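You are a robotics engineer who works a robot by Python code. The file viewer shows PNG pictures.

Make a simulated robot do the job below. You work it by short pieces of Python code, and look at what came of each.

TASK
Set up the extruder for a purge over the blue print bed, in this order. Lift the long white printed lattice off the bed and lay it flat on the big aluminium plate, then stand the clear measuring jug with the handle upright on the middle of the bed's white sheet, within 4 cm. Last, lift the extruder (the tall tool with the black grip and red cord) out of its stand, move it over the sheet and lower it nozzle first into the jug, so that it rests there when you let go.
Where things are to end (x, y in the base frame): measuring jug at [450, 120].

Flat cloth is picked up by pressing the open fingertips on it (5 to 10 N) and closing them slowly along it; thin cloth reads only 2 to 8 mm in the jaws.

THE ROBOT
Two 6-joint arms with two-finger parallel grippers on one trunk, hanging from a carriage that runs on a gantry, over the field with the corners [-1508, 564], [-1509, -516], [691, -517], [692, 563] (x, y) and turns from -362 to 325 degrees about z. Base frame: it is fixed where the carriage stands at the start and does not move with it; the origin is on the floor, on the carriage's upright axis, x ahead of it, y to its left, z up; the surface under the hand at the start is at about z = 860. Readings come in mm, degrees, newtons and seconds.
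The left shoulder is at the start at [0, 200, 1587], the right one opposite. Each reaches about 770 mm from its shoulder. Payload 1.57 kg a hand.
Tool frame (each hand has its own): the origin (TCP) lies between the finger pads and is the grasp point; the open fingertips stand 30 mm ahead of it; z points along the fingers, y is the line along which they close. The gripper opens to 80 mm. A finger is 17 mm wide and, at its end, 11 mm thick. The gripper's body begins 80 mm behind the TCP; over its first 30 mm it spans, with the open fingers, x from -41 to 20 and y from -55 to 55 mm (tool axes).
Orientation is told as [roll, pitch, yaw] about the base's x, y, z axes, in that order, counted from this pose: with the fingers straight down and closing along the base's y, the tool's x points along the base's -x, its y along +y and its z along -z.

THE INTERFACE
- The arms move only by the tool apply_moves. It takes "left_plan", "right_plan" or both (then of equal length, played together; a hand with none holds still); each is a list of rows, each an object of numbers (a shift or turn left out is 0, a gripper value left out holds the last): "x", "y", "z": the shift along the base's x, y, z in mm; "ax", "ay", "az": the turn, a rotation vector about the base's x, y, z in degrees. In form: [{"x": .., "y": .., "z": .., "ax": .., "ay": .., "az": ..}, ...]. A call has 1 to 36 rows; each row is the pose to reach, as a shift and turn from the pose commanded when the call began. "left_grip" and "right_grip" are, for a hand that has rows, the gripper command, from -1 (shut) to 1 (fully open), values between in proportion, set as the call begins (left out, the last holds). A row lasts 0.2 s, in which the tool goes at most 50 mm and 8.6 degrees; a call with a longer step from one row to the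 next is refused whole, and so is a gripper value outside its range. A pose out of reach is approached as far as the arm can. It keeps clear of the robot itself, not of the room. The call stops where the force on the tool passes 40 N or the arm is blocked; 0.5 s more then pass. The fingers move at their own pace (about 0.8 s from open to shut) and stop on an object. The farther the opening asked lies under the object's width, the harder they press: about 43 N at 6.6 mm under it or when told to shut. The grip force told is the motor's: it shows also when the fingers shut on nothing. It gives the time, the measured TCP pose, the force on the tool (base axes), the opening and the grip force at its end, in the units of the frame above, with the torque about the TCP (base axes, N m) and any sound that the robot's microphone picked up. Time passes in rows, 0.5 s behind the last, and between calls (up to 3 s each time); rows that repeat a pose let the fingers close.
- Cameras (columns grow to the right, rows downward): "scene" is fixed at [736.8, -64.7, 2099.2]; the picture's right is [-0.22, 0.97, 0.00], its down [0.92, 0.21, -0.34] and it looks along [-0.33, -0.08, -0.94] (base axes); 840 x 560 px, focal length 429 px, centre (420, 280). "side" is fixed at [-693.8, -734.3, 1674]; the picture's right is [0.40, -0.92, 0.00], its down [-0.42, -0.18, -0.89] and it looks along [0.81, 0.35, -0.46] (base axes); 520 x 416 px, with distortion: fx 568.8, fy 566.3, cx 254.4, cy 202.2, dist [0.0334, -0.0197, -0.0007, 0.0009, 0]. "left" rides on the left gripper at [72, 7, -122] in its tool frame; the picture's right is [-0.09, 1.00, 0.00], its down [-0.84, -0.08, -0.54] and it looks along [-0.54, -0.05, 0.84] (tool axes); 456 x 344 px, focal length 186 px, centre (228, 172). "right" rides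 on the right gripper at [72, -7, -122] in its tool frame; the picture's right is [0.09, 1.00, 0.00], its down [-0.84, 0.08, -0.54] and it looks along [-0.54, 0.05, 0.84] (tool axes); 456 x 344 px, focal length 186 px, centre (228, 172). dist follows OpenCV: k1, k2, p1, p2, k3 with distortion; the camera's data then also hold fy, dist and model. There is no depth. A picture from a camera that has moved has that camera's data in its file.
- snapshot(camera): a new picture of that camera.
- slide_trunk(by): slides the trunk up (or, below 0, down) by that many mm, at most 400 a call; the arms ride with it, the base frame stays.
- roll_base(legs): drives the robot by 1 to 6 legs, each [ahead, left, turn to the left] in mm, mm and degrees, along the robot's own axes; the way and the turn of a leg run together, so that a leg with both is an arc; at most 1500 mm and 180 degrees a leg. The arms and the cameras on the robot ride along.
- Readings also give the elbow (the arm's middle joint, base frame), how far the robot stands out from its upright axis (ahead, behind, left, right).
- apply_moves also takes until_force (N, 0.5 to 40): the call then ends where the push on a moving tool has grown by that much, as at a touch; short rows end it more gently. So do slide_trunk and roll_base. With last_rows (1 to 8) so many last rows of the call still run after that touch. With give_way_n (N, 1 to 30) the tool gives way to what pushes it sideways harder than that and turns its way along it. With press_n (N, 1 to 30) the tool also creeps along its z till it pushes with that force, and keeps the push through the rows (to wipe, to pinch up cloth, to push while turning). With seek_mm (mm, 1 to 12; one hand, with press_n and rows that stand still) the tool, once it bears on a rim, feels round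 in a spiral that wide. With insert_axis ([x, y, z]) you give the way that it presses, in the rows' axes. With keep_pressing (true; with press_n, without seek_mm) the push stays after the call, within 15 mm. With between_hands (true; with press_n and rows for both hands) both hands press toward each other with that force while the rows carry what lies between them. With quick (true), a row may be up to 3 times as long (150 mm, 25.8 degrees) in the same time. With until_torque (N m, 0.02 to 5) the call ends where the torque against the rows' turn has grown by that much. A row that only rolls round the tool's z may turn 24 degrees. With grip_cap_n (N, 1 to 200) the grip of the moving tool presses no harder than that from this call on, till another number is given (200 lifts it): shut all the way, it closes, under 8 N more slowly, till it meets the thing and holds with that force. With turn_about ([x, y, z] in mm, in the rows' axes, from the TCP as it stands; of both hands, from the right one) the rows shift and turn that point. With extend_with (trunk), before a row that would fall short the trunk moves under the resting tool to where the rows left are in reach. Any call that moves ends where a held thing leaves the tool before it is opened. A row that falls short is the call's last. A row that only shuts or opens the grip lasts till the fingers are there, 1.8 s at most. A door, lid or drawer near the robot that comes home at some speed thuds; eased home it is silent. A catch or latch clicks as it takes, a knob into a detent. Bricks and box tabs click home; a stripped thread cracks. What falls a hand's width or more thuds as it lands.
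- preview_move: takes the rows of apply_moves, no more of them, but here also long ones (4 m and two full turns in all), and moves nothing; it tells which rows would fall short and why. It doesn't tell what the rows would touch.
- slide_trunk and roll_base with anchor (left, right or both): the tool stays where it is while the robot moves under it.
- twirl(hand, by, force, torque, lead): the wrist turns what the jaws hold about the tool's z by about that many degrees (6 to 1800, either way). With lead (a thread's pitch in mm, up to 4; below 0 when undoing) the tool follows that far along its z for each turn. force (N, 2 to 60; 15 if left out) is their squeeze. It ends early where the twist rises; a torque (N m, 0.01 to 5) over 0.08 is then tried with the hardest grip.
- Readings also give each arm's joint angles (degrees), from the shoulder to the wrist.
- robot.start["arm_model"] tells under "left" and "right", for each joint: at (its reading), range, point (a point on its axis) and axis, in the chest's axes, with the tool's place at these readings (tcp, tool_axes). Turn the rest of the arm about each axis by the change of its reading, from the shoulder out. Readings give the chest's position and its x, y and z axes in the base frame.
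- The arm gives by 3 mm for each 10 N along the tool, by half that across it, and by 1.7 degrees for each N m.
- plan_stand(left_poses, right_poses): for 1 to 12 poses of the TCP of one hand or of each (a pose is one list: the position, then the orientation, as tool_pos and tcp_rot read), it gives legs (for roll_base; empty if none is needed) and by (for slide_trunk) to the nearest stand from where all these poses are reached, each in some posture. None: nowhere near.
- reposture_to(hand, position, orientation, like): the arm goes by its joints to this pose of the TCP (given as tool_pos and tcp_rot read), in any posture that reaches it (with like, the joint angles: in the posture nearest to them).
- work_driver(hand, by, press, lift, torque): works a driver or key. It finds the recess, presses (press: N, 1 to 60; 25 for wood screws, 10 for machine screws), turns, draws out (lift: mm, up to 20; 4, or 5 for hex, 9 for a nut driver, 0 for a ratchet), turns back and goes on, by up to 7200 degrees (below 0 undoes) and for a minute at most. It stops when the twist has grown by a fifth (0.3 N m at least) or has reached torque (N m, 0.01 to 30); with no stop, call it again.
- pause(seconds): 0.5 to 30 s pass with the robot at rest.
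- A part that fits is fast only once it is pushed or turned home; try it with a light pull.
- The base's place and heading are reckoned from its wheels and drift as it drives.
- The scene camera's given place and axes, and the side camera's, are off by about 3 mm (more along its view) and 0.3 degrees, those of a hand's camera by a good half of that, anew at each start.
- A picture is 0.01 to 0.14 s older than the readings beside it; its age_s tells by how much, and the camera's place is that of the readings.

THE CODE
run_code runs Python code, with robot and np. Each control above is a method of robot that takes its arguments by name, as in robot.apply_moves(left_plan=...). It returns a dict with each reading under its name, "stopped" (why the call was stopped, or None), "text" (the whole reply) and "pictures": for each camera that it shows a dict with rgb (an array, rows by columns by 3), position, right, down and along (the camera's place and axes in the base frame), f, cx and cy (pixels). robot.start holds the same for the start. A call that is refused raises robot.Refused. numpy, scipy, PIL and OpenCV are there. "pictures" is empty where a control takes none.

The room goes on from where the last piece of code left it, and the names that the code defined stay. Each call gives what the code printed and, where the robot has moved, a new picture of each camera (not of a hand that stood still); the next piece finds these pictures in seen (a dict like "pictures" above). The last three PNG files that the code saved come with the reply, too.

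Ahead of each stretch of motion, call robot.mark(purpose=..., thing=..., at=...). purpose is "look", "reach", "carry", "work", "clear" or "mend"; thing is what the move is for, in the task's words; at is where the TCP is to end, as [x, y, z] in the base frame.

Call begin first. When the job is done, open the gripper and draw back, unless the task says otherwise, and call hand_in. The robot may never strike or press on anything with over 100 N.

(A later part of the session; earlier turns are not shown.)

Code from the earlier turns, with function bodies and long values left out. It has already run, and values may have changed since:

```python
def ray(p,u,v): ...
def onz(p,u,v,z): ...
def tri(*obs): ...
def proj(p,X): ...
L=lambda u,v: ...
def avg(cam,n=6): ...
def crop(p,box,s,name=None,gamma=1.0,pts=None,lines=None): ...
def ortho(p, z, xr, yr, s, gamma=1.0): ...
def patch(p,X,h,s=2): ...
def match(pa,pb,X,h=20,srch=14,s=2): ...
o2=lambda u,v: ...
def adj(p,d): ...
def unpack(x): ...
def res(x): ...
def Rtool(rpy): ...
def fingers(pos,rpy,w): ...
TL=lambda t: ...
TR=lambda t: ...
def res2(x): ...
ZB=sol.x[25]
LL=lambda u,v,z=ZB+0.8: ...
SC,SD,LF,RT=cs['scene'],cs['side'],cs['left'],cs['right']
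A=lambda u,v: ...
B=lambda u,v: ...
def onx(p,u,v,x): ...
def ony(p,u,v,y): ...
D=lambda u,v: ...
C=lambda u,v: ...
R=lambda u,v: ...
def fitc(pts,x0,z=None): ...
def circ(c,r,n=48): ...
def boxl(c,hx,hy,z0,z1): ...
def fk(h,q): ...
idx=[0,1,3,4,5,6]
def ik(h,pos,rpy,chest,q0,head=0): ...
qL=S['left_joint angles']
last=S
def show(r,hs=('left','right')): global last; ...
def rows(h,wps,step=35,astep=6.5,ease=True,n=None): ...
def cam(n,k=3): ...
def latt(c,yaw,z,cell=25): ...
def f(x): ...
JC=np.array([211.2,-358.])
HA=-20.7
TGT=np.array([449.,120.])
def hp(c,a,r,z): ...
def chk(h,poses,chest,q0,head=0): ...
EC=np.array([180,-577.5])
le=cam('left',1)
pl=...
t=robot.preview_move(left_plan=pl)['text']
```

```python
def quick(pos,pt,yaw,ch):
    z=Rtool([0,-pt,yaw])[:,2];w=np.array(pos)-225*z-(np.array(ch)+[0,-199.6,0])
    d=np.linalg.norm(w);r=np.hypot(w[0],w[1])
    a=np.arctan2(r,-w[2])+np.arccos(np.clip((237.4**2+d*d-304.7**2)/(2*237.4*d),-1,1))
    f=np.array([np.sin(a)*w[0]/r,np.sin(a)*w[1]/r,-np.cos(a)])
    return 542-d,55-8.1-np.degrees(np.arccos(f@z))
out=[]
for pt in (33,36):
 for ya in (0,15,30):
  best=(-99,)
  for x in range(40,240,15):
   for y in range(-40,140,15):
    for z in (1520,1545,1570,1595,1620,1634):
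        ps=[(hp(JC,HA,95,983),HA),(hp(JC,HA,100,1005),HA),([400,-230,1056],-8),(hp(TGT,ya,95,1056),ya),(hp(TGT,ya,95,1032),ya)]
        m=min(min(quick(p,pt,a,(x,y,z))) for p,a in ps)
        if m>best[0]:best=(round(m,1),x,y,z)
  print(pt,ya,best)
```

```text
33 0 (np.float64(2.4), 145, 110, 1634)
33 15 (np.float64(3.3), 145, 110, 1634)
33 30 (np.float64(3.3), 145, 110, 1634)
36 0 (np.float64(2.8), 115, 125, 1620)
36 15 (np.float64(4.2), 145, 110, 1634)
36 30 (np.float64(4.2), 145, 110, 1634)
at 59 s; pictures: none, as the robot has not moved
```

```python
pt=35;ya=35
for ch in ([140,100,1634],[135,90,1615]):
    chk('right',[([430,-330,1035],[0,-22,-10]),(hp(JC,HA,140,1000),[0,-pt,HA]),(hp(JC,HA,95,983),[0,-pt,HA]),(hp(JC,HA,97,1008),[0,-pt,HA]),([340,-335,1040],[0,-pt,-17]),([410,-220,1062],[0,-pt,-5]),([490,-50,1066],[0,-pt,12]),(hp(TGT,ya,95,1060),[0,-pt,ya]),(hp(TGT,ya,95,1031),[0,-pt,ya])],ch,[29,30,0,30,0,-40,-29])
```

```text
right chest [140, 100, 1634] 0
   [ 430 -330 1035] [0, -22, -10] [ 46.  10.  63.  16. -55. -43.] 5.1
   [ 342. -408. 1000.] [0, -35, -20.7] [ 73.  13.  42.  44. -41. -83.] 0.0
   [ 300. -392.  983.] [0, -35, -20.7] [ 81.  11.  40.  48. -42. -94.] 0.0
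   [ 302. -392. 1008.] [0, -35, -20.7] [ 81.   5.  56.  41. -50. -84.] 0.0
   [ 340 -335 1040] [0, -35, -17] [ 69.  -6.  78.  34. -54. -68.] 0.0
   [ 410 -220 1062] [0, -35, -5] [ 38. -14.  91.  24. -49. -44.] 0.0
   [ 490  -50 1066] [0, -35, 12] [ -6.  -6.  85.   5. -44.  -9.] 0.0
   [ 527.  174. 1060.] [0, -35, 35] [-35.  21.  47.  -0. -33.   1.] 0.0
   [ 527.  174. 1031.] [0, -35, 35] [-35.  33.  14.  -1. -13.   1.] 0.4
right chest [135, 90, 1615] 0
   [ 430 -330 1035] [0, -22, -10] [ 44.   7.  67.  14. -55. -40.] 19.4
   [ 342. -408. 1000.] [0, -35, -20.7] [ 71.   7.  56.  38. -46. -73.] 0.0
   [ 300. -392.  983.] [0, -35, -20.7] [ 79.   4.  55.  41. -48. -84.] 0.0
   [ 302. -392. 1008.] [0, -35, -20.7] [ 79.   1.  67.  37. -54. -77.] 0.0
   [ 340 -335 1040] [0, -35, -17] [ 66. -10.  86.  32. -55. -62.] 4.3
   [ 410 -220 1062] [0, -35, -5] [ 34. -16.  97.  21. -52. -38.] 0.0
   [ 490  -50 1066] [0, -35, 12] [ -8.  -6.  89.   3. -49.  -5.] 0.0
   [ 527.  174. 1060.] [0, -35, 35] [-36.  21.  52.  -1. -38.   2.] 0.0
   [ 527.  174. 1031.] [0, -35, 35] [-36.  27.  34.  -2. -26.   3.] 0.0
at 59 s; pictures: none, as the robot has not moved
```

```python
robot.mark(purpose='reach',thing='clear measuring jug',at=hp(JC,HA,95,983))
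show(robot.roll_base(legs=[[-331,102,0]]))
pl=rows('right',[([420,-352,1032],[0,-23,-11]),(hp(JC,HA,140,1003),[0,-35,HA])],step=30,astep=6)
t=robot.preview_move(right_plan=pl)['text'];print(t)
print(robot.preview_move(right_plan=rows('right',[(hp(JC,HA,140,1003),[0,-35,HA]),(hp(JC,HA,95,983),[0,-pt,HA]),(hp(JC,HA,97,1008),[0,-pt,HA]),([340,-335,1038],[0,-pt,-17]),([410,-220,1062],[0,-pt,-5]),([490,-50,1066],[0,-pt,12]),(hp(TGT,ya,95,1060),[0,-pt,ya]),(hp(TGT,ya,95,1031),[0,-pt,ya])],n=36,ease=False))['text'])
if 'every row' in t: show(robot.apply_moves(right_plan=pl,right_grip=0.3),['right'])
```

```text
stopped: None t 61.8 base [147.5, 99.5, 0.6] chest [147.1, 99.7, 1634.3]
left [402.0, 501.7, 1094.5] [0.3, -46.1, 20.4] F [0.3, -0.8, 0.7] T [-0.01, 0.04, 0.0] w 80.0 0.1 q [53.8, -14.9, 0.0, 92.9, 35.5, -42.9, -52.5]
right [496.6, -294.4, 1044.8] [0.1, 0.1, 0.4] F [-0.1, -0.3, -0.5] T [0.01, -0.01, -0.03] w 80.1 0.0 q [29.5, 46.6, 0.0, 2.4, 0.0, -49.2, -29.5]
right hand would fall short: row 1, 2, 3, 4, 5, 6, 7, 8, 9, 10 (row 1: joint 3 at its end (1 is at the shoulder); short by 9.0 mm and 3.0 degrees; another posture of the arm reaches the last pose; with extend_with the robot looks for a place from which the rows are in reach)
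right hand would fall short: row 1, 2, 3, 4, 5, 6, 7, 8, 9, 10, 11, 12, 13, 14, 15, 16, 17, 18, 19, 20, 21, 22, 23, 24, 25, 26, 27, 28, 29, 30, 31, 32, 33, 34, 35, 36 (row 1: joint 3 at its end (1 is at the shoulder); short by 30.0 mm and 8.0 degrees; another posture of the arm reaches the last pose; with extend_with the robot looks for a place from which the rows are in reach)
at 62 s; pictures: scene, right, left, side
```

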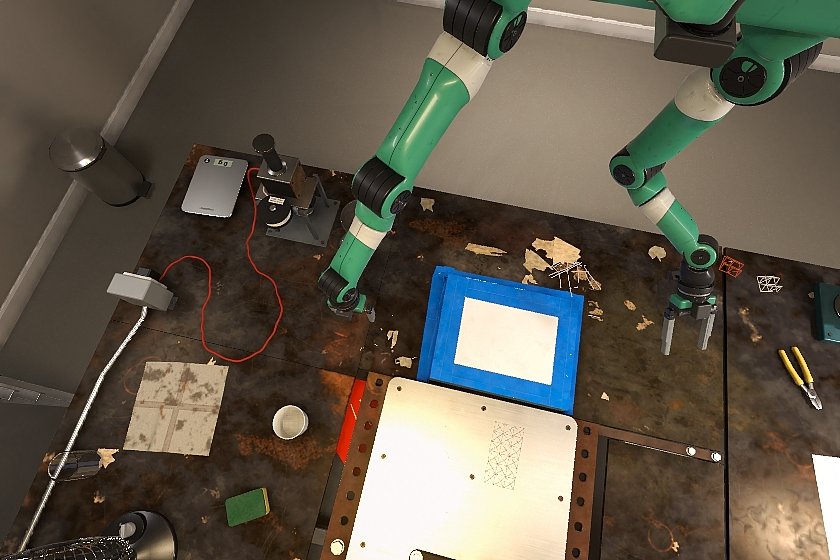

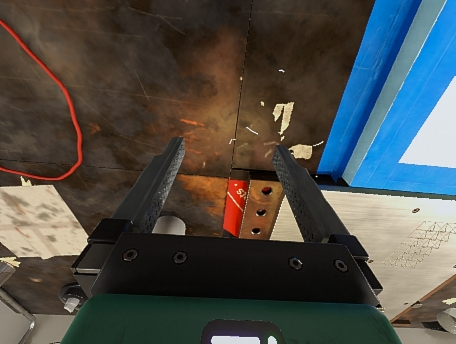

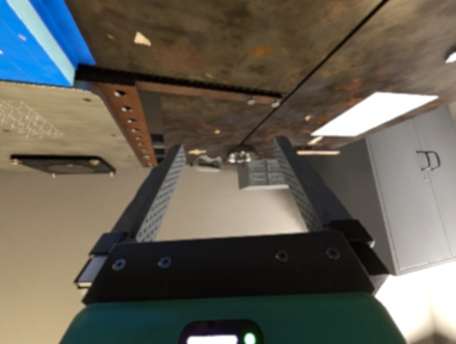

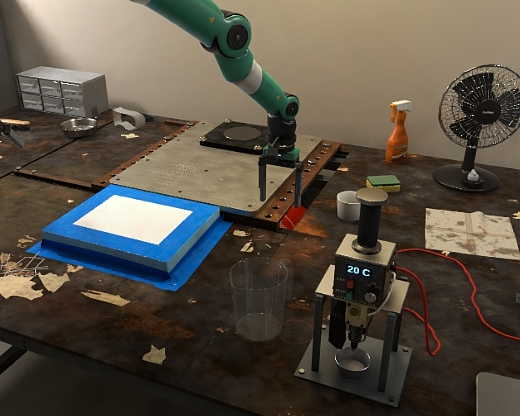

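```python
ch=np.array(last['chest position']);hd=np.degrees(np.arctan2(last['chest axes'][0][1],last['chest axes'][0][0]));print(hd)
tp=hp(JC,HA,135,1015)
qt,e=ik('right',tp,[0,-35,HA],ch,[70,10,0,45,40,-40,-80],hd);print(qt.round(1),e)
q0=np.array(last['right_joint angles'])
for t in np.linspace(0,1,9):
    p,Rm,pts=fk('right',q0+(qt-q0)*t);print((p+ch).round(),'cam',(p+ch+Rm@[72,-7,-122]).round(),'wrist',(pts[5]+ch).round())
r2=cam('right',2)
def drift(p,Xl,ref=None):
    for X,h in Xl:
        d,q=match(ref or SC,p,np.array(X,float),h,16);print(X,d[:2],round(q,2))
drift(r2,[((501,-205,859),28),((562,-151,859),28),((528,-354,859),22),((543.5,-13,909.6),16),((690,-640,859),20)])
```

```text
0.38387597874218166
[ 75.7   8.4   0.   53.4  39.6 -47.2 -78.4] 6.598493622396634e-13
[ 493. -296. 1046.] cam [ 422. -303. 1168.] wrist [ 494. -296. 1271.]
[ 478. -316. 1031.] cam [ 398. -323. 1149.] wrist [ 463. -324. 1256.]
[ 460. -334. 1020.] cam [ 372. -340. 1131.] wrist [ 430. -346. 1242.]
[ 442. -351. 1011.] cam [ 345. -353. 1115.] wrist [ 394. -362. 1230.]
[ 422. -366. 1005.] cam [ 317. -363. 1101.] wrist [ 356. -373. 1220.]
[ 401. -379. 1003.] cam [ 290. -369. 1090.] wrist [ 319. -378. 1212.]
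[ 380. -390. 1003.] cam [ 263. -371. 1081.] wrist [ 282. -378. 1206.]
[ 357. -400. 1008.] cam [ 236. -371. 1076.] wrist [ 246. -372. 1201.]
[ 334. -407. 1015.] cam [ 211. -367. 1074.] wrist [ 214. -361. 1199.]
(501, -205, 859) [1. 0.] 0.98
(562, -151, 859) [0.5 0. ] 0.95
(528, -354, 859) [0.5 0.5] 0.94
(543.5, -13, 909.6) [ 1.  -0.5] 1.0
(690, -640, 859) [1.5 1. ] 0.96
at 62 s; pictures: none, as the robot has not moved
```

```python
show(robot.reposture_to(hand='right',position=[float(v) for v in tp],orientation=[0,-35,HA],like=[float(v) for v in qt]),['right'])
r3=cam('right',3)
def jugl(c,a,z0):
    u=np.array([np.cos(np.radians(a)),np.sin(np.radians(a)),0]);v=np.array([-u[1],u[0],0]);c3=np.array([c[0],c[1],z0])
    prof=[(58,139),(82,139),(92,135),(97,125),(98,30)]
    return [circ([c[0],c[1],z0+144.3],58.3),circ([c[0],c[1],z0+1],49.8)]+[np.array([c3+r*u+s*10*v+[0,0,z] for r,z in prof]) for s in(1,-1)]
crop(r3,(80,0,380,240),4,'a.png',.7,lines=jugl(JC,HA,859))
crop(r3,(80,0,380,240),4,'b.png',.7)
crop(cam('side'),(200,170,330,350),6,'c.png',.7)
```

```text
stopped: None t 63.9 base [146.4, 100.8, 0.5] chest [148.6, 99.3, 1633.9]
right [337.3, -406.9, 1014.6] [-0.1, -35.0, -20.5] F [0.2, 0.3, 0.3] T [0.01, 0.01, 0.04] w 80.1 0.0 q [75.8, 8.4, 0.0, 53.5, 39.6, -47.2, -78.6]
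at 64 s; pictures: scene, right, side, a.png, b.png, c.png
```

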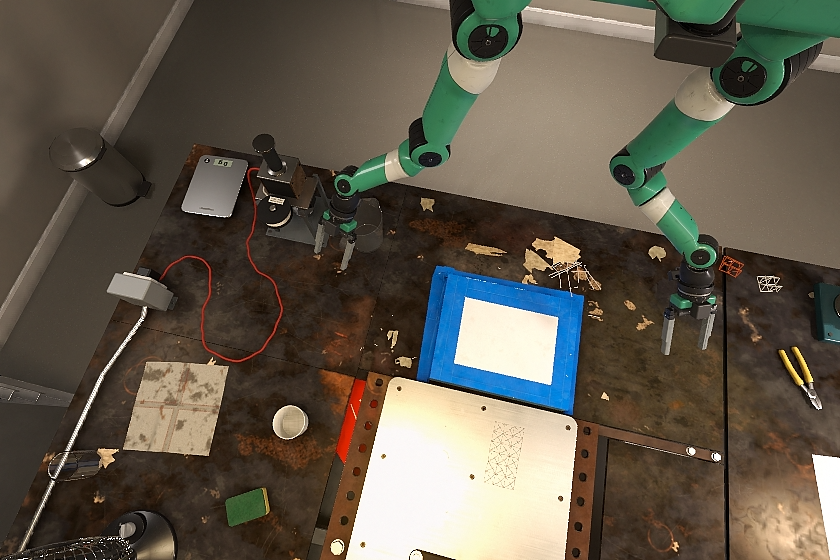

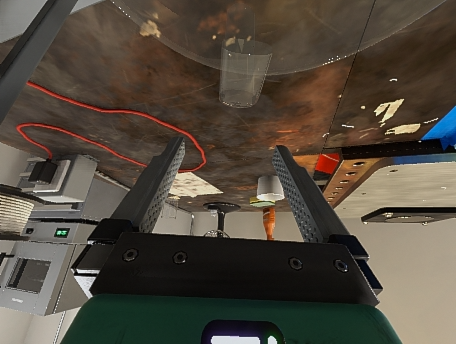

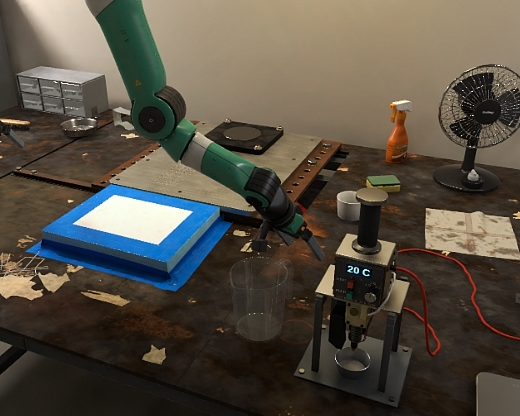

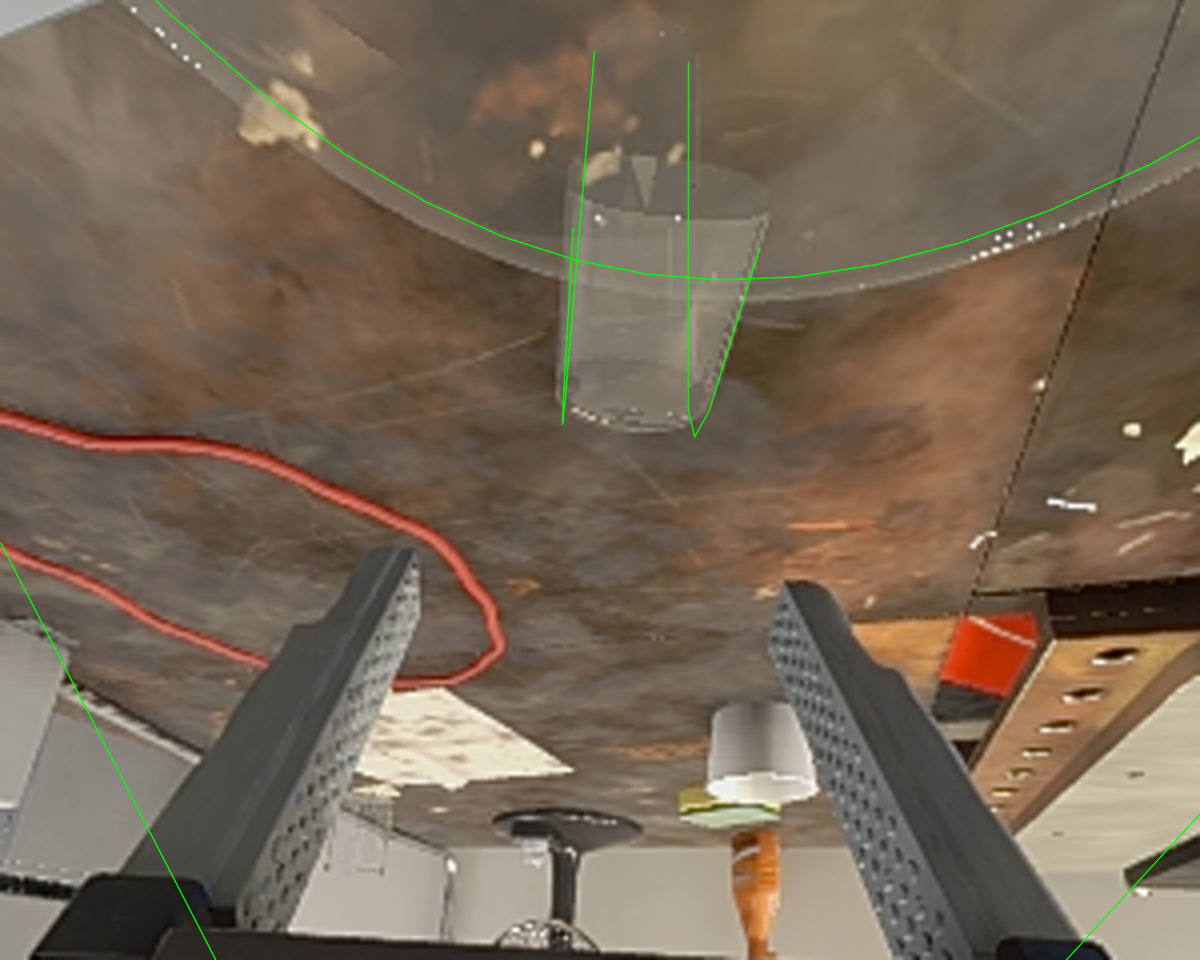

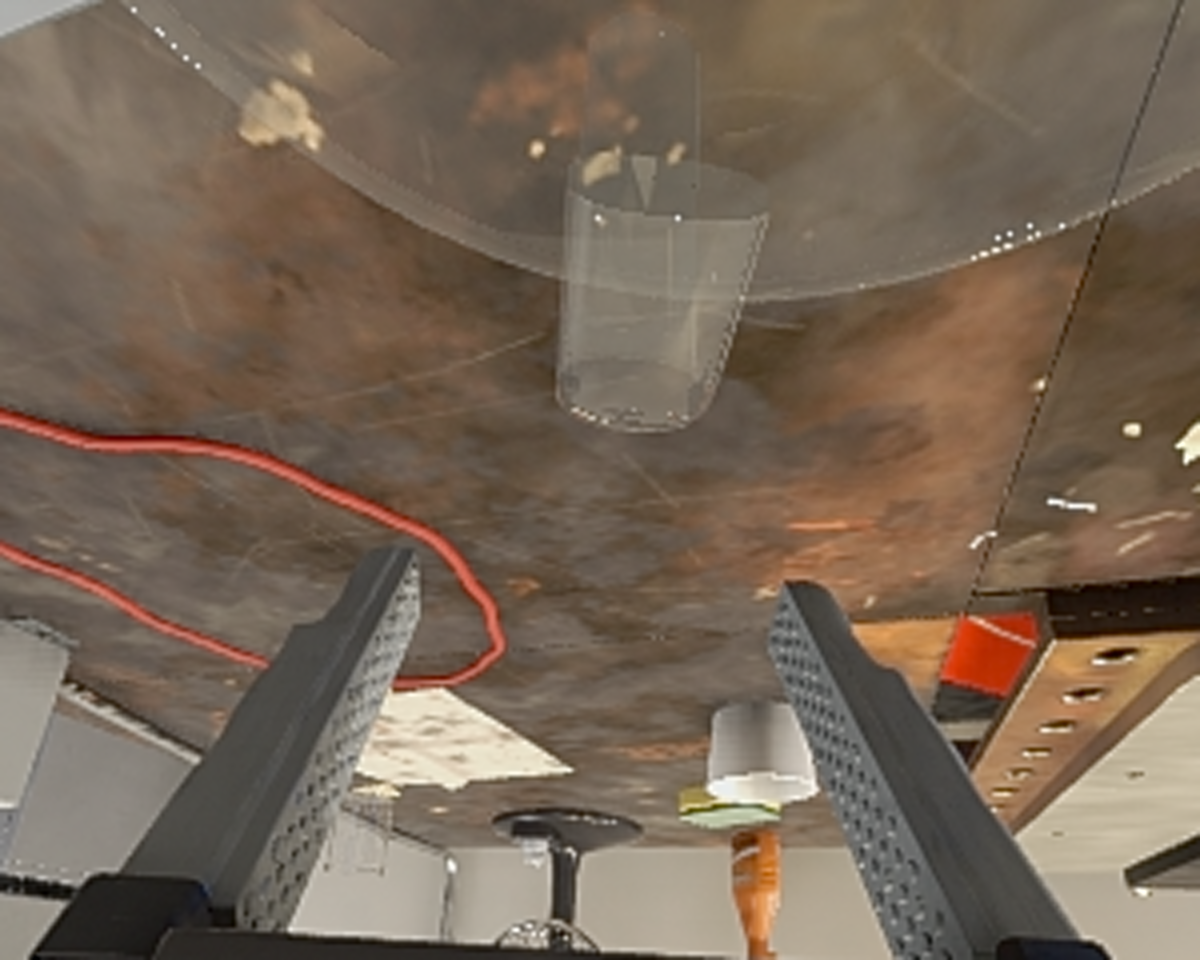

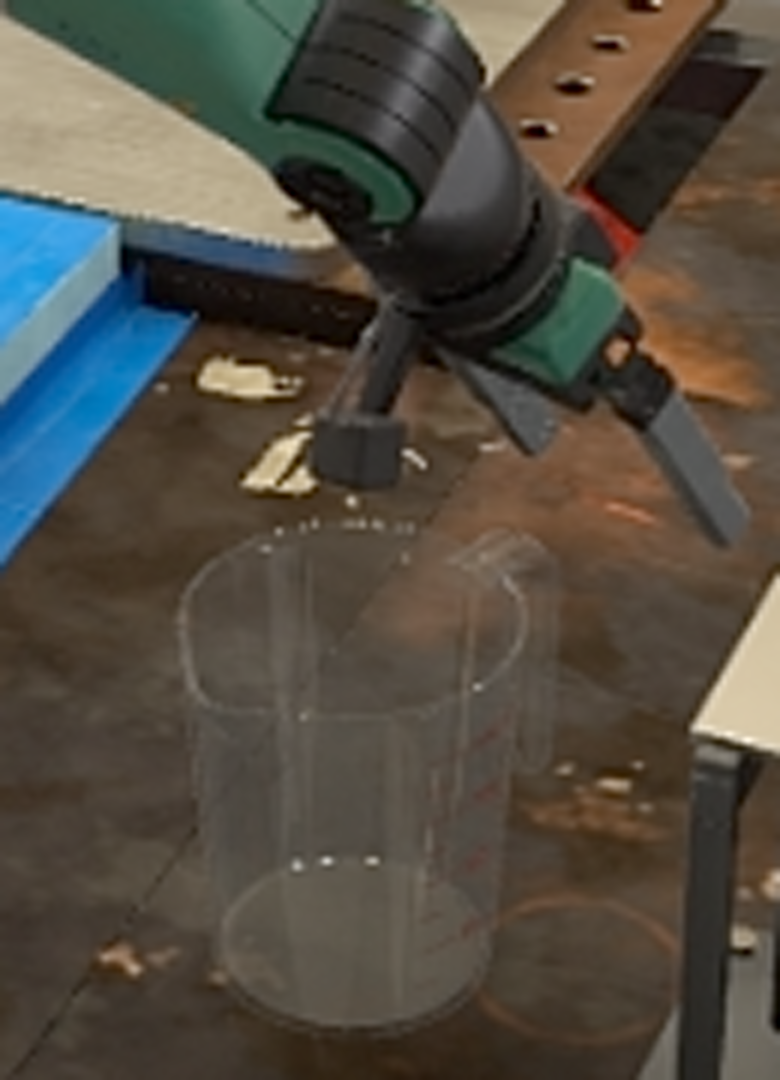

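```python
pl=rows('right',[(hp(JC+[.7,0],HA,95,981),[0,-35,HA])],step=13)
print(robot.preview_move(right_plan=pl)['text'])
show(robot.apply_moves(right_plan=pl,right_grip=0.1),['right'])
if last['stopped'] is None:
    show(robot.apply_moves(right_plan=[{}]*2,right_grip=-1,grip_cap_n=30),['right'])
r4=cam('right',2)
crop(r4,(80,20,380,260),4,'a.png',.7)
crop(cam('side'),(200,190,330,350),6,'c.png',.7,lines=jugl(JC,HA,859)[:2])
```

```text
every row is in reach
stopped: None t 65.5 base [146.4, 100.8, 0.5] chest [148.6, 99.3, 1633.9]
right [302.5, -388.9, 982.6] [-0.2, -35.0, -20.5] F [-0.4, -0.3, 0.2] T [0.02, 0.02, -0.01] w 43.9 0.0 q [82.9, 10.1, 0.0, 40.4, 47.8, -43.1, -95.8]
  > right joints allow a turn about the tool's z of: [260.0, -70.0]
stopped: None t 67.3 base [146.4, 100.8, 0.5] chest [148.6, 99.3, 1633.9]
right [301.3, -389.5, 981.3] [-0.1, -35.1, -21.0] F [0.7, -0.3, 0.2] T [0.01, -0.05, 0.04] w 21.9 25.9 q [82.7, 9.8, 0.0, 40.7, 47.8, -42.8, -95.2]
  > left_mean force: [0.23, 0.06, -0.15]
  > right_mean force: [0.09, -0.09, 0.16]
  > right joints allow a turn about the tool's z of: [260.0, -70.0]
at 67 s; pictures: scene, right, side, a.png, c.png
```

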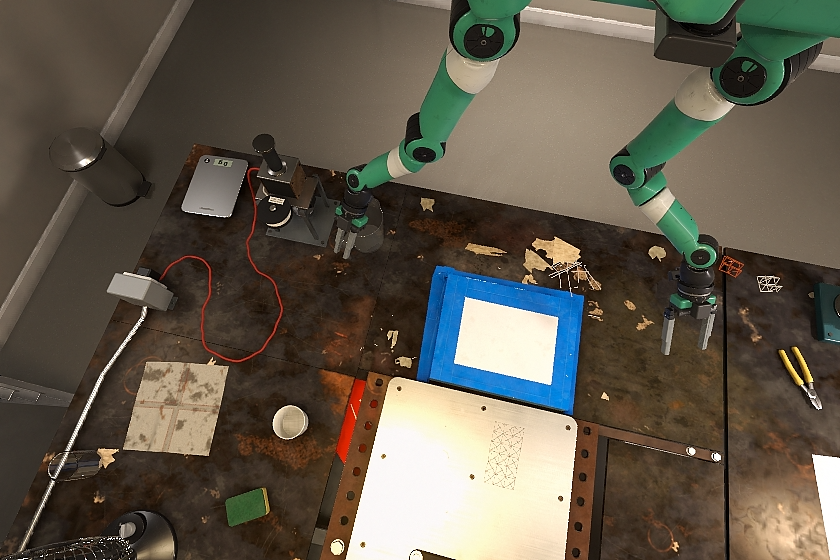

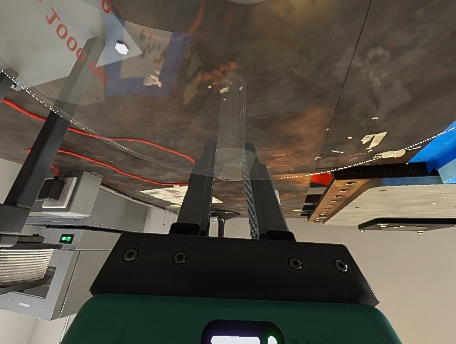

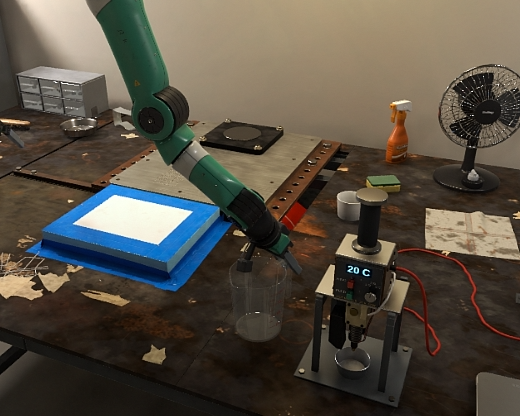

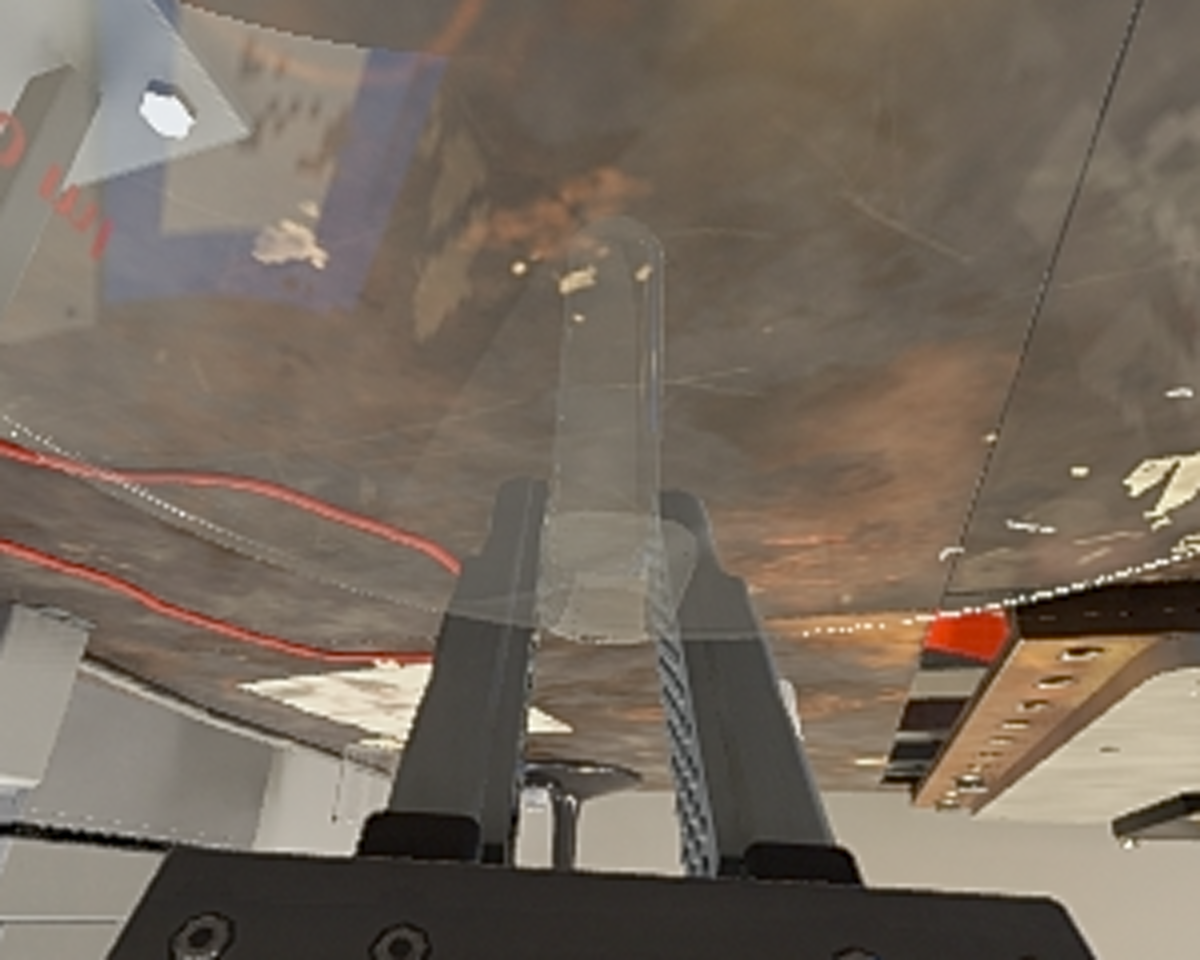

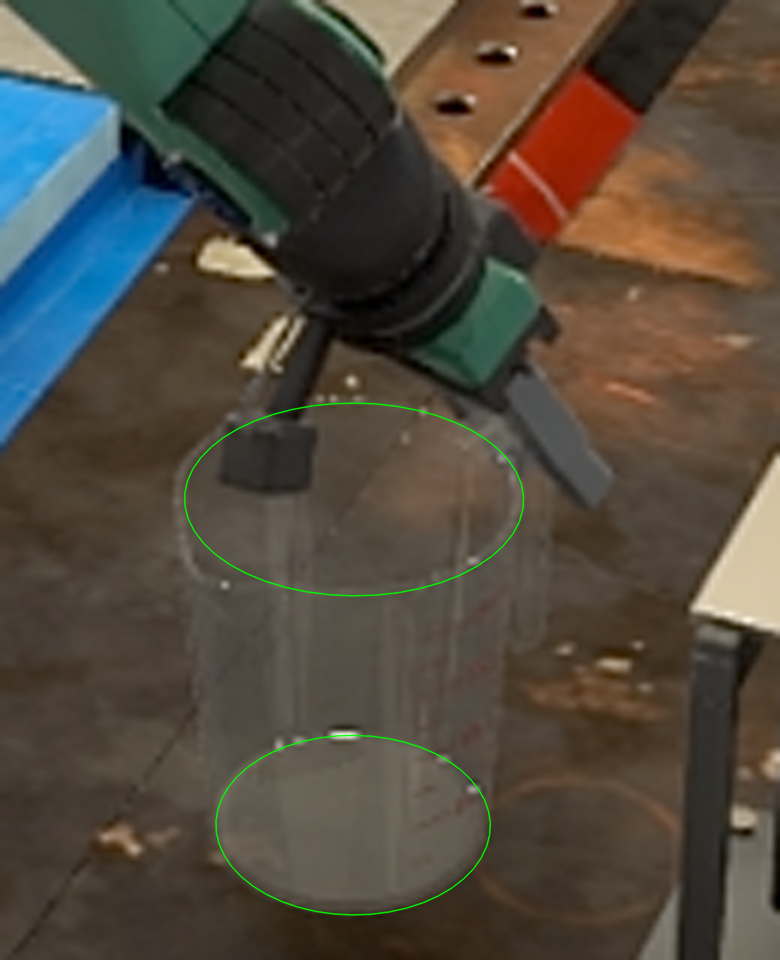

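```python
ya=38
robot.mark(purpose='carry',thing='clear measuring jug',at=hp(TGT,ya,95,1032))
W1=[([303,-388,1005],[0,-35,-21]),([345,-335,1036],[0,-35,-17]),([400,-255,1056],[0,-35,-9])]
W2=[([490,-50,1066],[0,-35,13]),(hp(TGT+[.7,0],ya,95,1056),[0,-35,ya])]
pl=rows('right',W1,step=28)
t=robot.preview_move(right_plan=pl)['text'];print(t)
print(robot.preview_move(right_plan=rows('right',W1+W2+[(hp(TGT,ya,95,1028),[0,-35,ya])],n=30))['text'])
if 'every row' in t: show(robot.apply_moves(right_plan=pl),['right'])
r5=cam('right',1)
crop(r5,(80,20,380,260),4,'a.png',.7)
```

```text
every row is in reach
every row is in reach
stopped: None t 69.8 base [146.4, 100.8, 0.5] chest [148.6, 99.3, 1633.8]
right [398.7, -253.6, 1057.0] [0.1, -34.9, -8.6] F [-0.4, 0.5, -1.2] T [-0.05, -0.16, -0.01] w 21.9 25.9 q [48.1, -13.1, 0.0, 88.8, 28.0, -50.8, -52.3]
  > right joints allow a turn about the tool's z of: [220.0, -120.0]
at 70 s; pictures: scene, right, side, a.png
```

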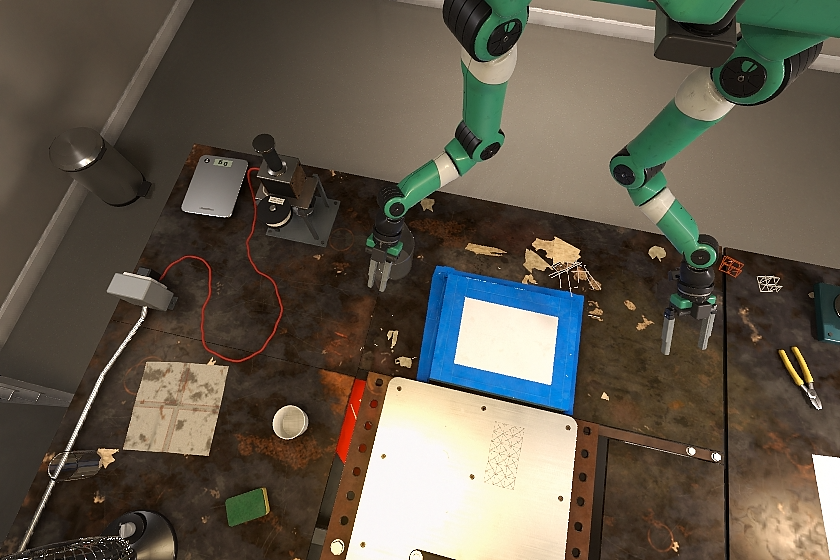

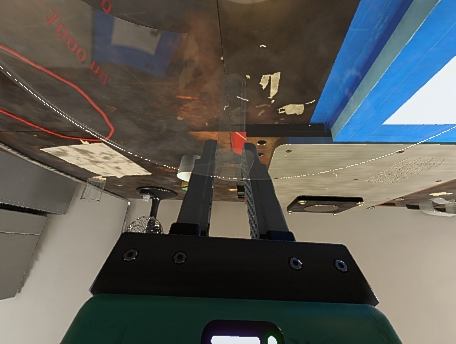

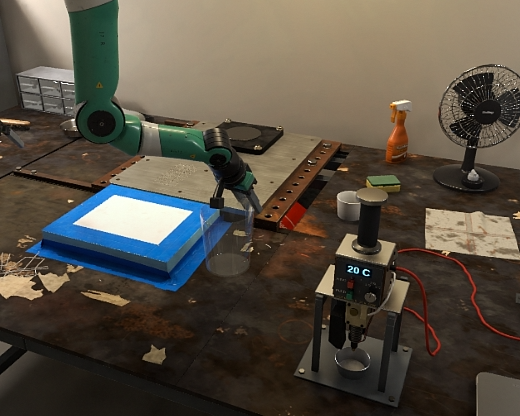

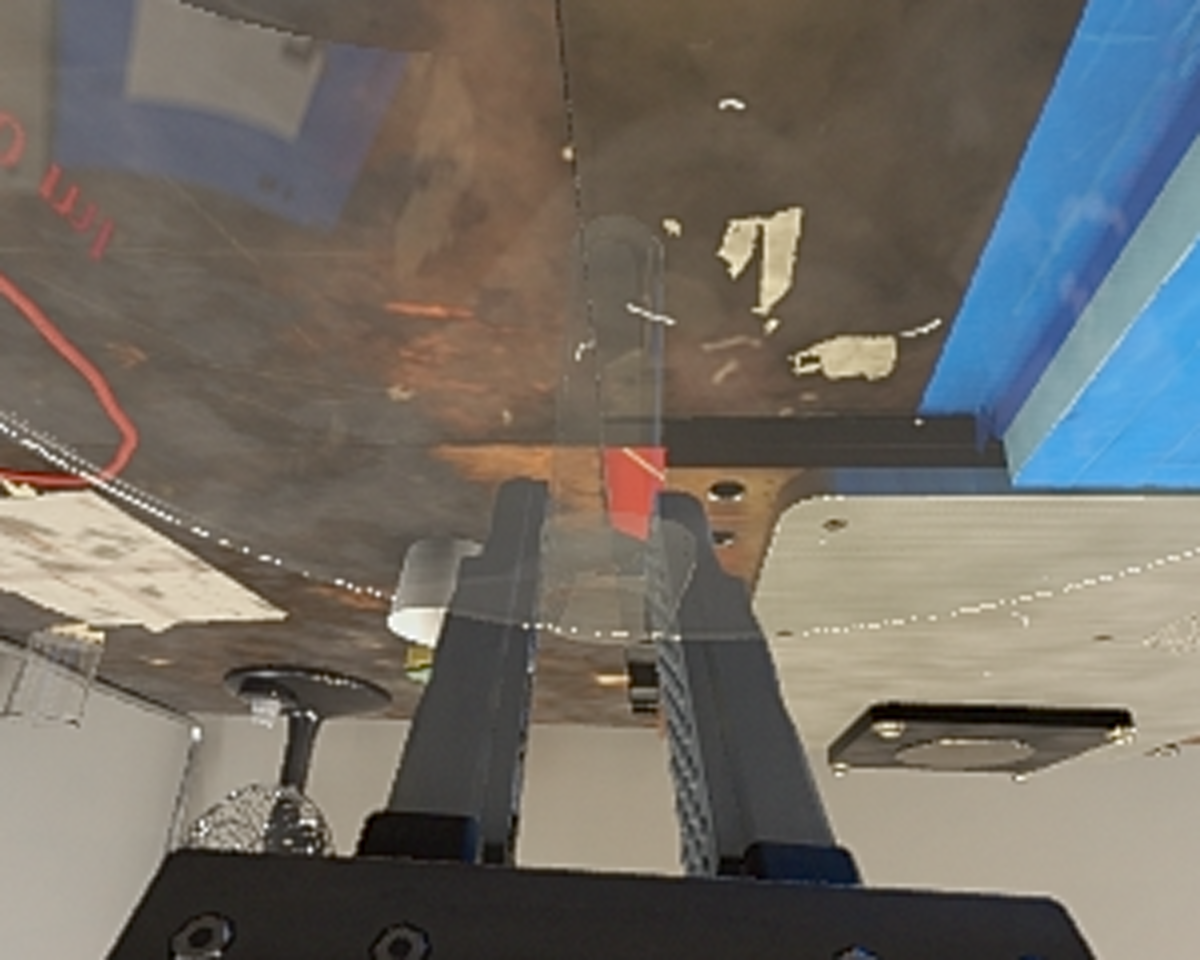

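```python
pl=rows('right',[([490,-50,1066],[0,-35,13]),([522,160,1060],[0,-35,36]),(hp(TGT+[.7,0],ya,95,1043),[0,-35,ya])],step=34)
t=robot.preview_move(right_plan=pl)['text'];print(t)
if 'every row' in t:
    show(robot.apply_moves(right_plan=pl),['right'])
    if last['stopped'] is None:
        show(robot.apply_moves(right_plan=[dict(z=-z) for z in (3,6,8,9.5,11,12.5,14,15.5)],until_force=3),['right'])
sd4=cam('side');sc4=cam('scene')
crop(sd4,(70,120,200,250),7,'a.png',1,lines=jugl(TGT,ya,ZB)[:2])
crop(sc4,(450,280,570,400),7,'b.png',1,lines=jugl(TGT,ya,ZB)[:2])
```

```text
every row is in reach
stopped: None t 73.9 base [146.4, 100.8, 0.5] chest [148.6, 99.3, 1633.9]
right [525.7, 176.2, 1044.1] [0.4, -35.0, 37.8] F [0.4, 0.4, -1.9] T [0.08, -0.11, -0.02] w 21.9 26.3 q [-34.9, 21.9, 0.0, 41.1, 3.7, -28.2, -5.3]
  > right joints allow a turn about the tool's z of: [170.0, -170.0]
stopped: stopped in row 7 (right hand): the force on the tool changed by as much as was asked; the commanded pose now lies on the row's line, as far along as the tool got t 75.8 base [146.4, 100.8, 0.5] chest [148.6, 99.3, 1633.8]
right [525.2, 175.3, 1033.4] [0.4, -34.9, 37.8] F [-1.0, 0.2, -1.6] T [0.09, -0.09, 0.0] w 21.9 25.9 q [-34.9, 25.4, 0.0, 31.5, 4.7, -22.0, -6.3]
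  > right joints allow a turn about the tool's z of: [180.0, -170.0]
  > stopped in row 7 (right hand): the force on the tool changed by as much as was asked; the commanded pose now lies on the row's line, as far along as the tool got
at 76 s; pictures: scene, right, side, a.png, b.png
```

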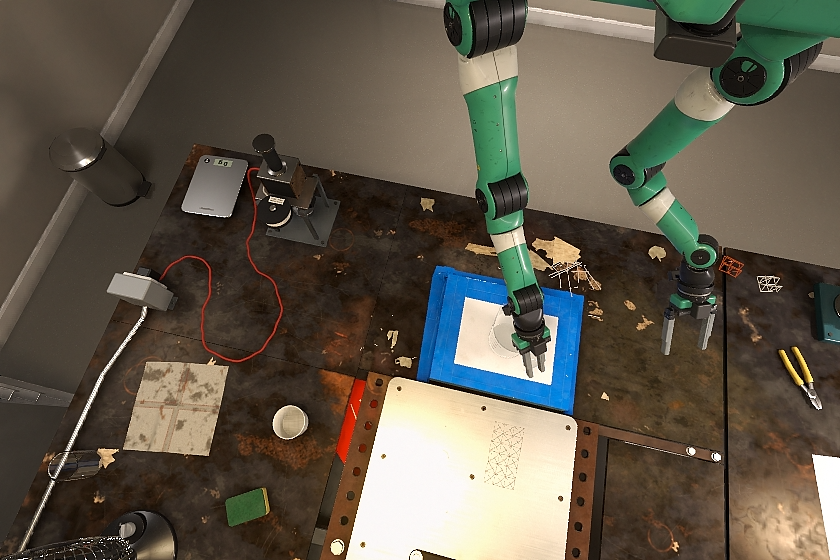

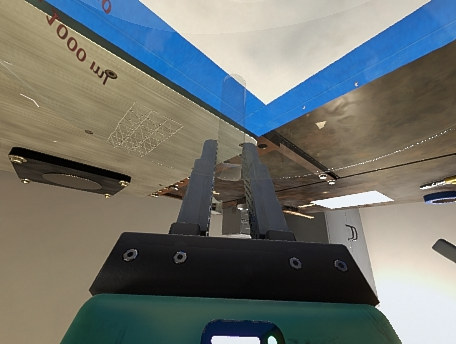

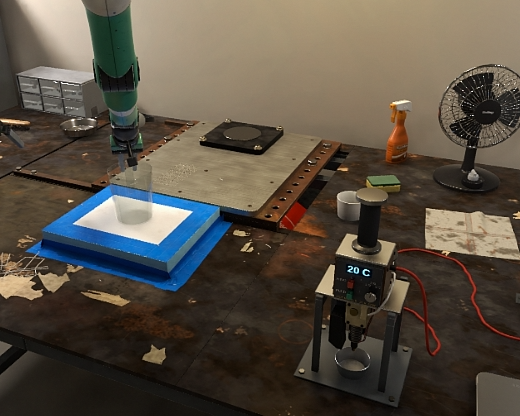

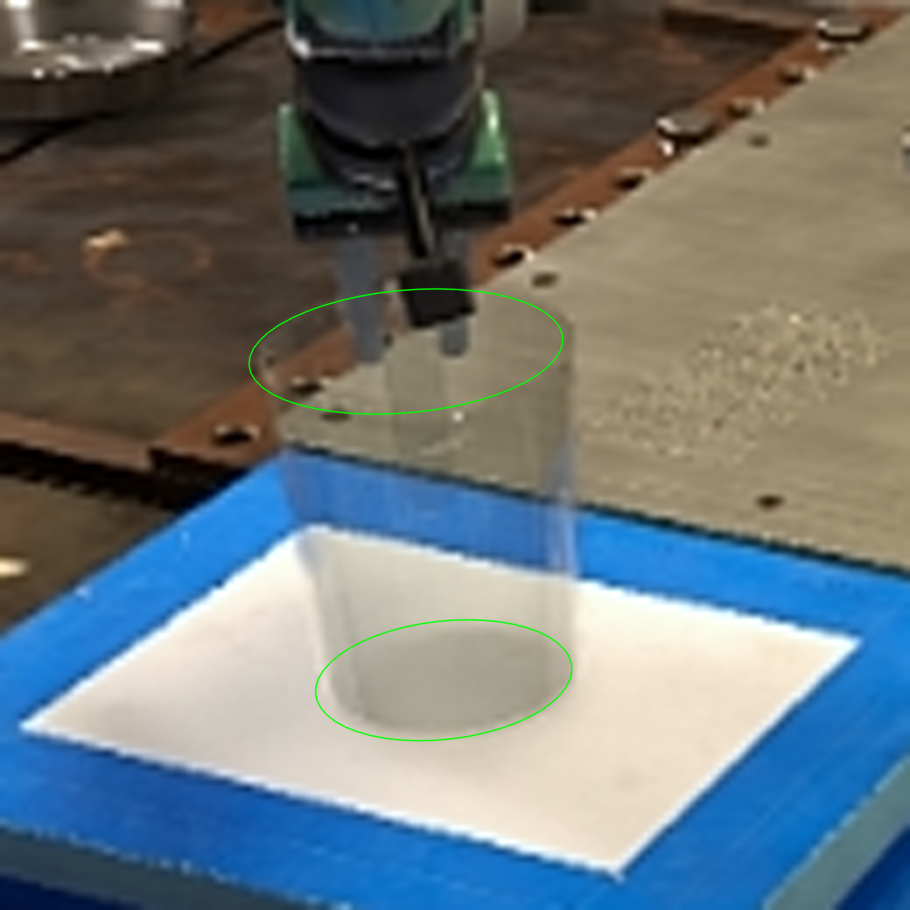

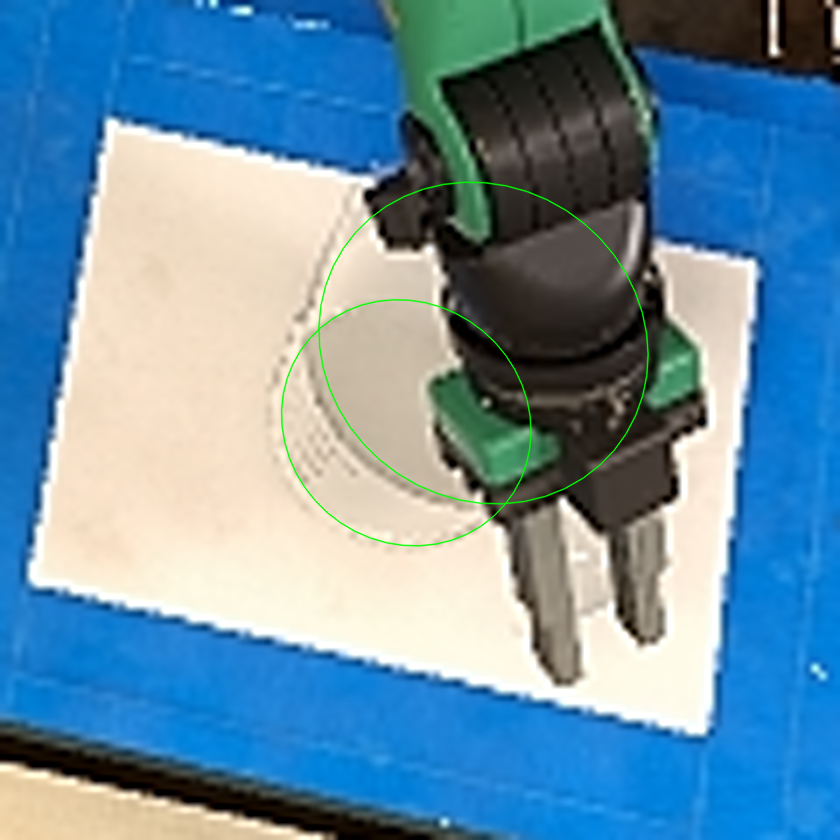

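```python
for z in (1634,1590):
 for zt in (1205,1218):
  for dy in (40,50):
   best=(-99,)
   for x in range(-160,40,10):
    for y in range(70,160,10):
     for yg in range(-65,-29,4):
        yp=yg+dy
        ps=[(hp(EC,yg,-75,zt),yg),(hp(EC,yg,0,zt),yg),(hp(EC,yg,0,zt+175),yg),([449,118,zt+175],yp),([449,118,zt-3],yp),(hp(TGT,yp,-70,zt+10),yp)]
        m=min(min(np.array(quick(p,90,a,(x,y,z)))/[2,1]) for p,a in ps)
        if m>best[0]:best=(round(m,1),x,y,yg)
   print(z,zt,dy,best)
```

```text
1634 1205 40 (np.float64(-11.7), -80, 120, -41)
1634 1205 50 (np.float64(-7.8), -30, 100, -45)
1634 1218 40 (np.float64(-9.2), -90, 130, -41)
1634 1218 50 (np.float64(-3.4), -50, 110, -45)
1590 1205 40 (np.float64(-0.4), -80, 120, -41)
1590 1205 50 (np.float64(6.1), -70, 140, -49)
1590 1218 40 (np.float64(3.2), -100, 130, -41)
1590 1218 50 (np.float64(9.2), -90, 120, -45)
at 76 s; pictures: none, as the robot has not moved
```

```python
W=[([529,178,1075],[0,-37,37.8]),([531,178,1115],[0,-43,37.8]),([522,140,1190],[0,-58,33]),([505,20,1262],[0,-72,20])]
q=chk('right',W,last['chest position'],last['right_joint angles'])
q=chk('right',[([277,40,1207],[0,-72,20]),([290,-120,1208],[0,-76,0]),([235,-290,1210],[0,-82,-20]),([150,-430,1212],[0,-88,-38]),(hp(EC,-45,-85,1212),[0,-90,-45]),(hp(EC,-45,0,1212),[0,-90,-45])],[-80,120,1579],q)
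robot.mark(purpose='clear',thing='clear measuring jug',at=[505,20,1262])
show(robot.apply_moves(right_plan=[dict(z=-.8)]*2,right_grip=0.25),['right'])
pl=rows('right',W,step=30,astep=6)
t=robot.preview_move(right_plan=pl)['text'];print(t)
if 'every row' in t and last['right_gripper_width']>40: show(robot.apply_moves(right_plan=pl,right_grip=1),['right'])
```

```text
right chest [148.6, 99.3, 1633.8] 0
   [ 529  178 1075] [0, -37, 37.8] [-36.  17.  56.   2. -36.  -4.] 0.0
   [ 531  178 1115] [0, -43, 37.8] [-35.  11.  72.   3. -40.  -4.] 0.0
   [ 522  140 1190] [0, -58, 33] [-33.  -3.  96.   1. -35.  -1.] 0.0
   [ 505   20 1262] [0, -72, 20] [-17. -21. 117.   7. -25.  -8.] 0.0
right chest [-80, 120, 1579] 0
   [ 277   40 1207] [0, -72, 20] [-17. -20. 117.   8. -25.  -8.] 0.0
   [ 290 -120 1208] [0, -76, 0] [ 15. -21. 114.  41. -22. -43.] 0.0
   [ 235 -290 1210] [0, -82, -20] [ 52. -18. 107.  77. -32. -80.] 0.0
   [ 150 -430 1212] [0, -88, -38] [ 76.  -9.  93.  93. -38. -96.] 0.0
   [ 120. -517. 1212.] [0, -90, -45] [  82.    4.   78.  101.  -37. -104.] 0.0
   [ 180. -578. 1212.] [0, -90, -45] [  73.   20.   55.  116.  -32. -120.] 0.0
stopped: None t 76.8 base [146.4, 100.8, 0.5] chest [148.6, 99.3, 1633.9]
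right [526.0, 175.2, 1032.3] [0.4, -34.9, 37.8] F [0.2, -0.6, -0.1] T [0.0, -0.01, -0.01] w 49.8 0.0 q [-34.9, 26.3, 0.0, 29.1, 5.0, -20.5, -6.7]
  > right joints allow a turn about the tool's z of: [180.0, -170.0]
every row is in reach
stopped: None t 80.2 base [146.4, 100.8, 0.5] chest [148.6, 99.3, 1633.9]
right [507.0, 21.7, 1260.1] [0.0, -72.1, 19.6] F [0.6, -0.8, -0.3] T [0.0, -0.01, 0.01] w 80.0 0.1 q [-17.2, -20.3, 0.0, 116.1, 4.7, -23.8, -5.0]
  > right joints allow a turn about the tool's z of: [180.0, -170.0]
at 80 s; pictures: scene, right, side
```

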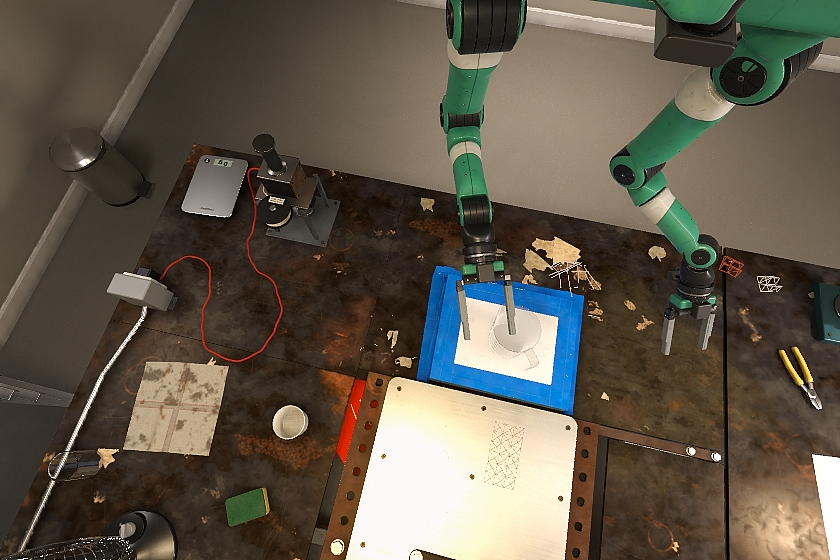

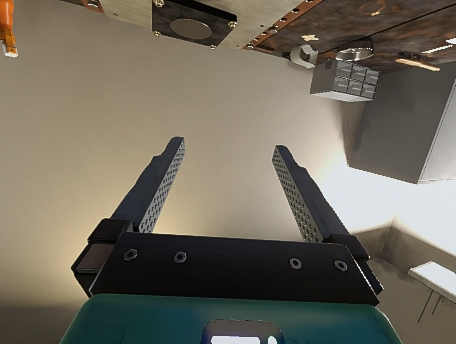

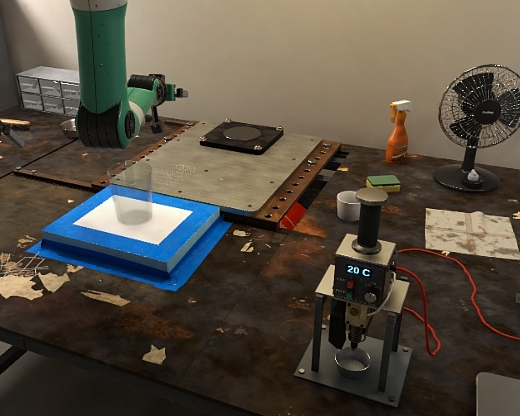

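```python
robot.mark(purpose='reach',thing='extruder',at=[180,-578,1214])
show(robot.roll_base(legs=[[-226,22,0]]))
show(robot.slide_trunk(by=-54))
pl=rows('right',[([275,-120,1208],[0,-77,-2]),([215,-290,1210],[0,-83,-22]),([140,-430,1213],[0,-88,-39]),(hp(EC,-45,-92,1214),[0,-90,-45])],step=36,astep=6)
t=robot.preview_move(right_plan=pl)['text'];print(t)
if 'every row' in t: show(robot.apply_moves(right_plan=pl,right_grip=1),['right'])
r6=cam('right',3);sd5=cam('side',4);sc5=cam('scene',4)
EL=boxl(np.array([178.8,-577.5]),38,45.5,1044,1134)+[circ([180,-577.5,1240],27),circ([180,-577.5,1232],27),circ([180,-577.5,1190],17)]
crop(r6,(80,0,380,260),4,'a.png',.7,lines=EL)
crop(sd5,(90,140,180,240),10,'b.png',1)
crop(sc5,(470,295,560,385),10,'c.png',2)
```

```text
stopped: None t 82.0 base [-77.1, 120.6, 0.2] chest [-79.6, 120.7, 1634.3]
left [175.1, 521.7, 1094.8] [0.3, -46.1, 20.3] F [-0.2, -0.1, 0.7] T [-0.01, -0.02, -0.02] w 80.0 0.0 q [53.8, -14.9, 0.0, 92.9, 35.5, -42.9, -52.5]
right [279.3, 41.0, 1258.1] [-0.2, -72.2, 19.6] F [0.8, -0.5, -0.2] T [0.0, -0.02, 0.01] w 80.0 0.0 q [-17.2, -20.2, 0.0, 116.1, 4.5, -23.7, -4.8]
stopped: None t 83.1 base [-81.9, 119.8, 0.6] chest [-80.2, 121.6, 1579.4]
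left [174.1, 520.8, 1041.6] [0.3, -46.1, 20.3] F [0.2, 0.0, 0.5] T [0.01, -0.01, -0.02] w 80.0 0.0 q [53.8, -15.0, 0.0, 93.3, 35.3, -43.1, -52.2]
right [278.6, 43.1, 1205.8] [-0.2, -72.2, 19.6] F [0.1, 0.2, 0.3] T [-0.03, -0.03, 0.02] w 80.0 0.1 q [-17.2, -20.3, 0.0, 116.4, 4.6, -24.0, -4.8]
every row is in reach
stopped: None t 88.7 base [-81.9, 119.8, 0.6] chest [-80.2, 121.6, 1579.8]
right [116.1, -514.3, 1213.6] [-34.2, -89.8, -10.6] F [0.4, -0.1, -0.2] T [0.01, -0.02, 0.01] w 80.0 0.1 q [82.7, 3.2, 0.0, 79.2, 99.5, -38.1, -102.3]
  > right joints allow a turn about the tool's z of: [270.0, -70.0]
at 89 s; pictures: scene, right, left, side, a.png, b.png, c.png
```

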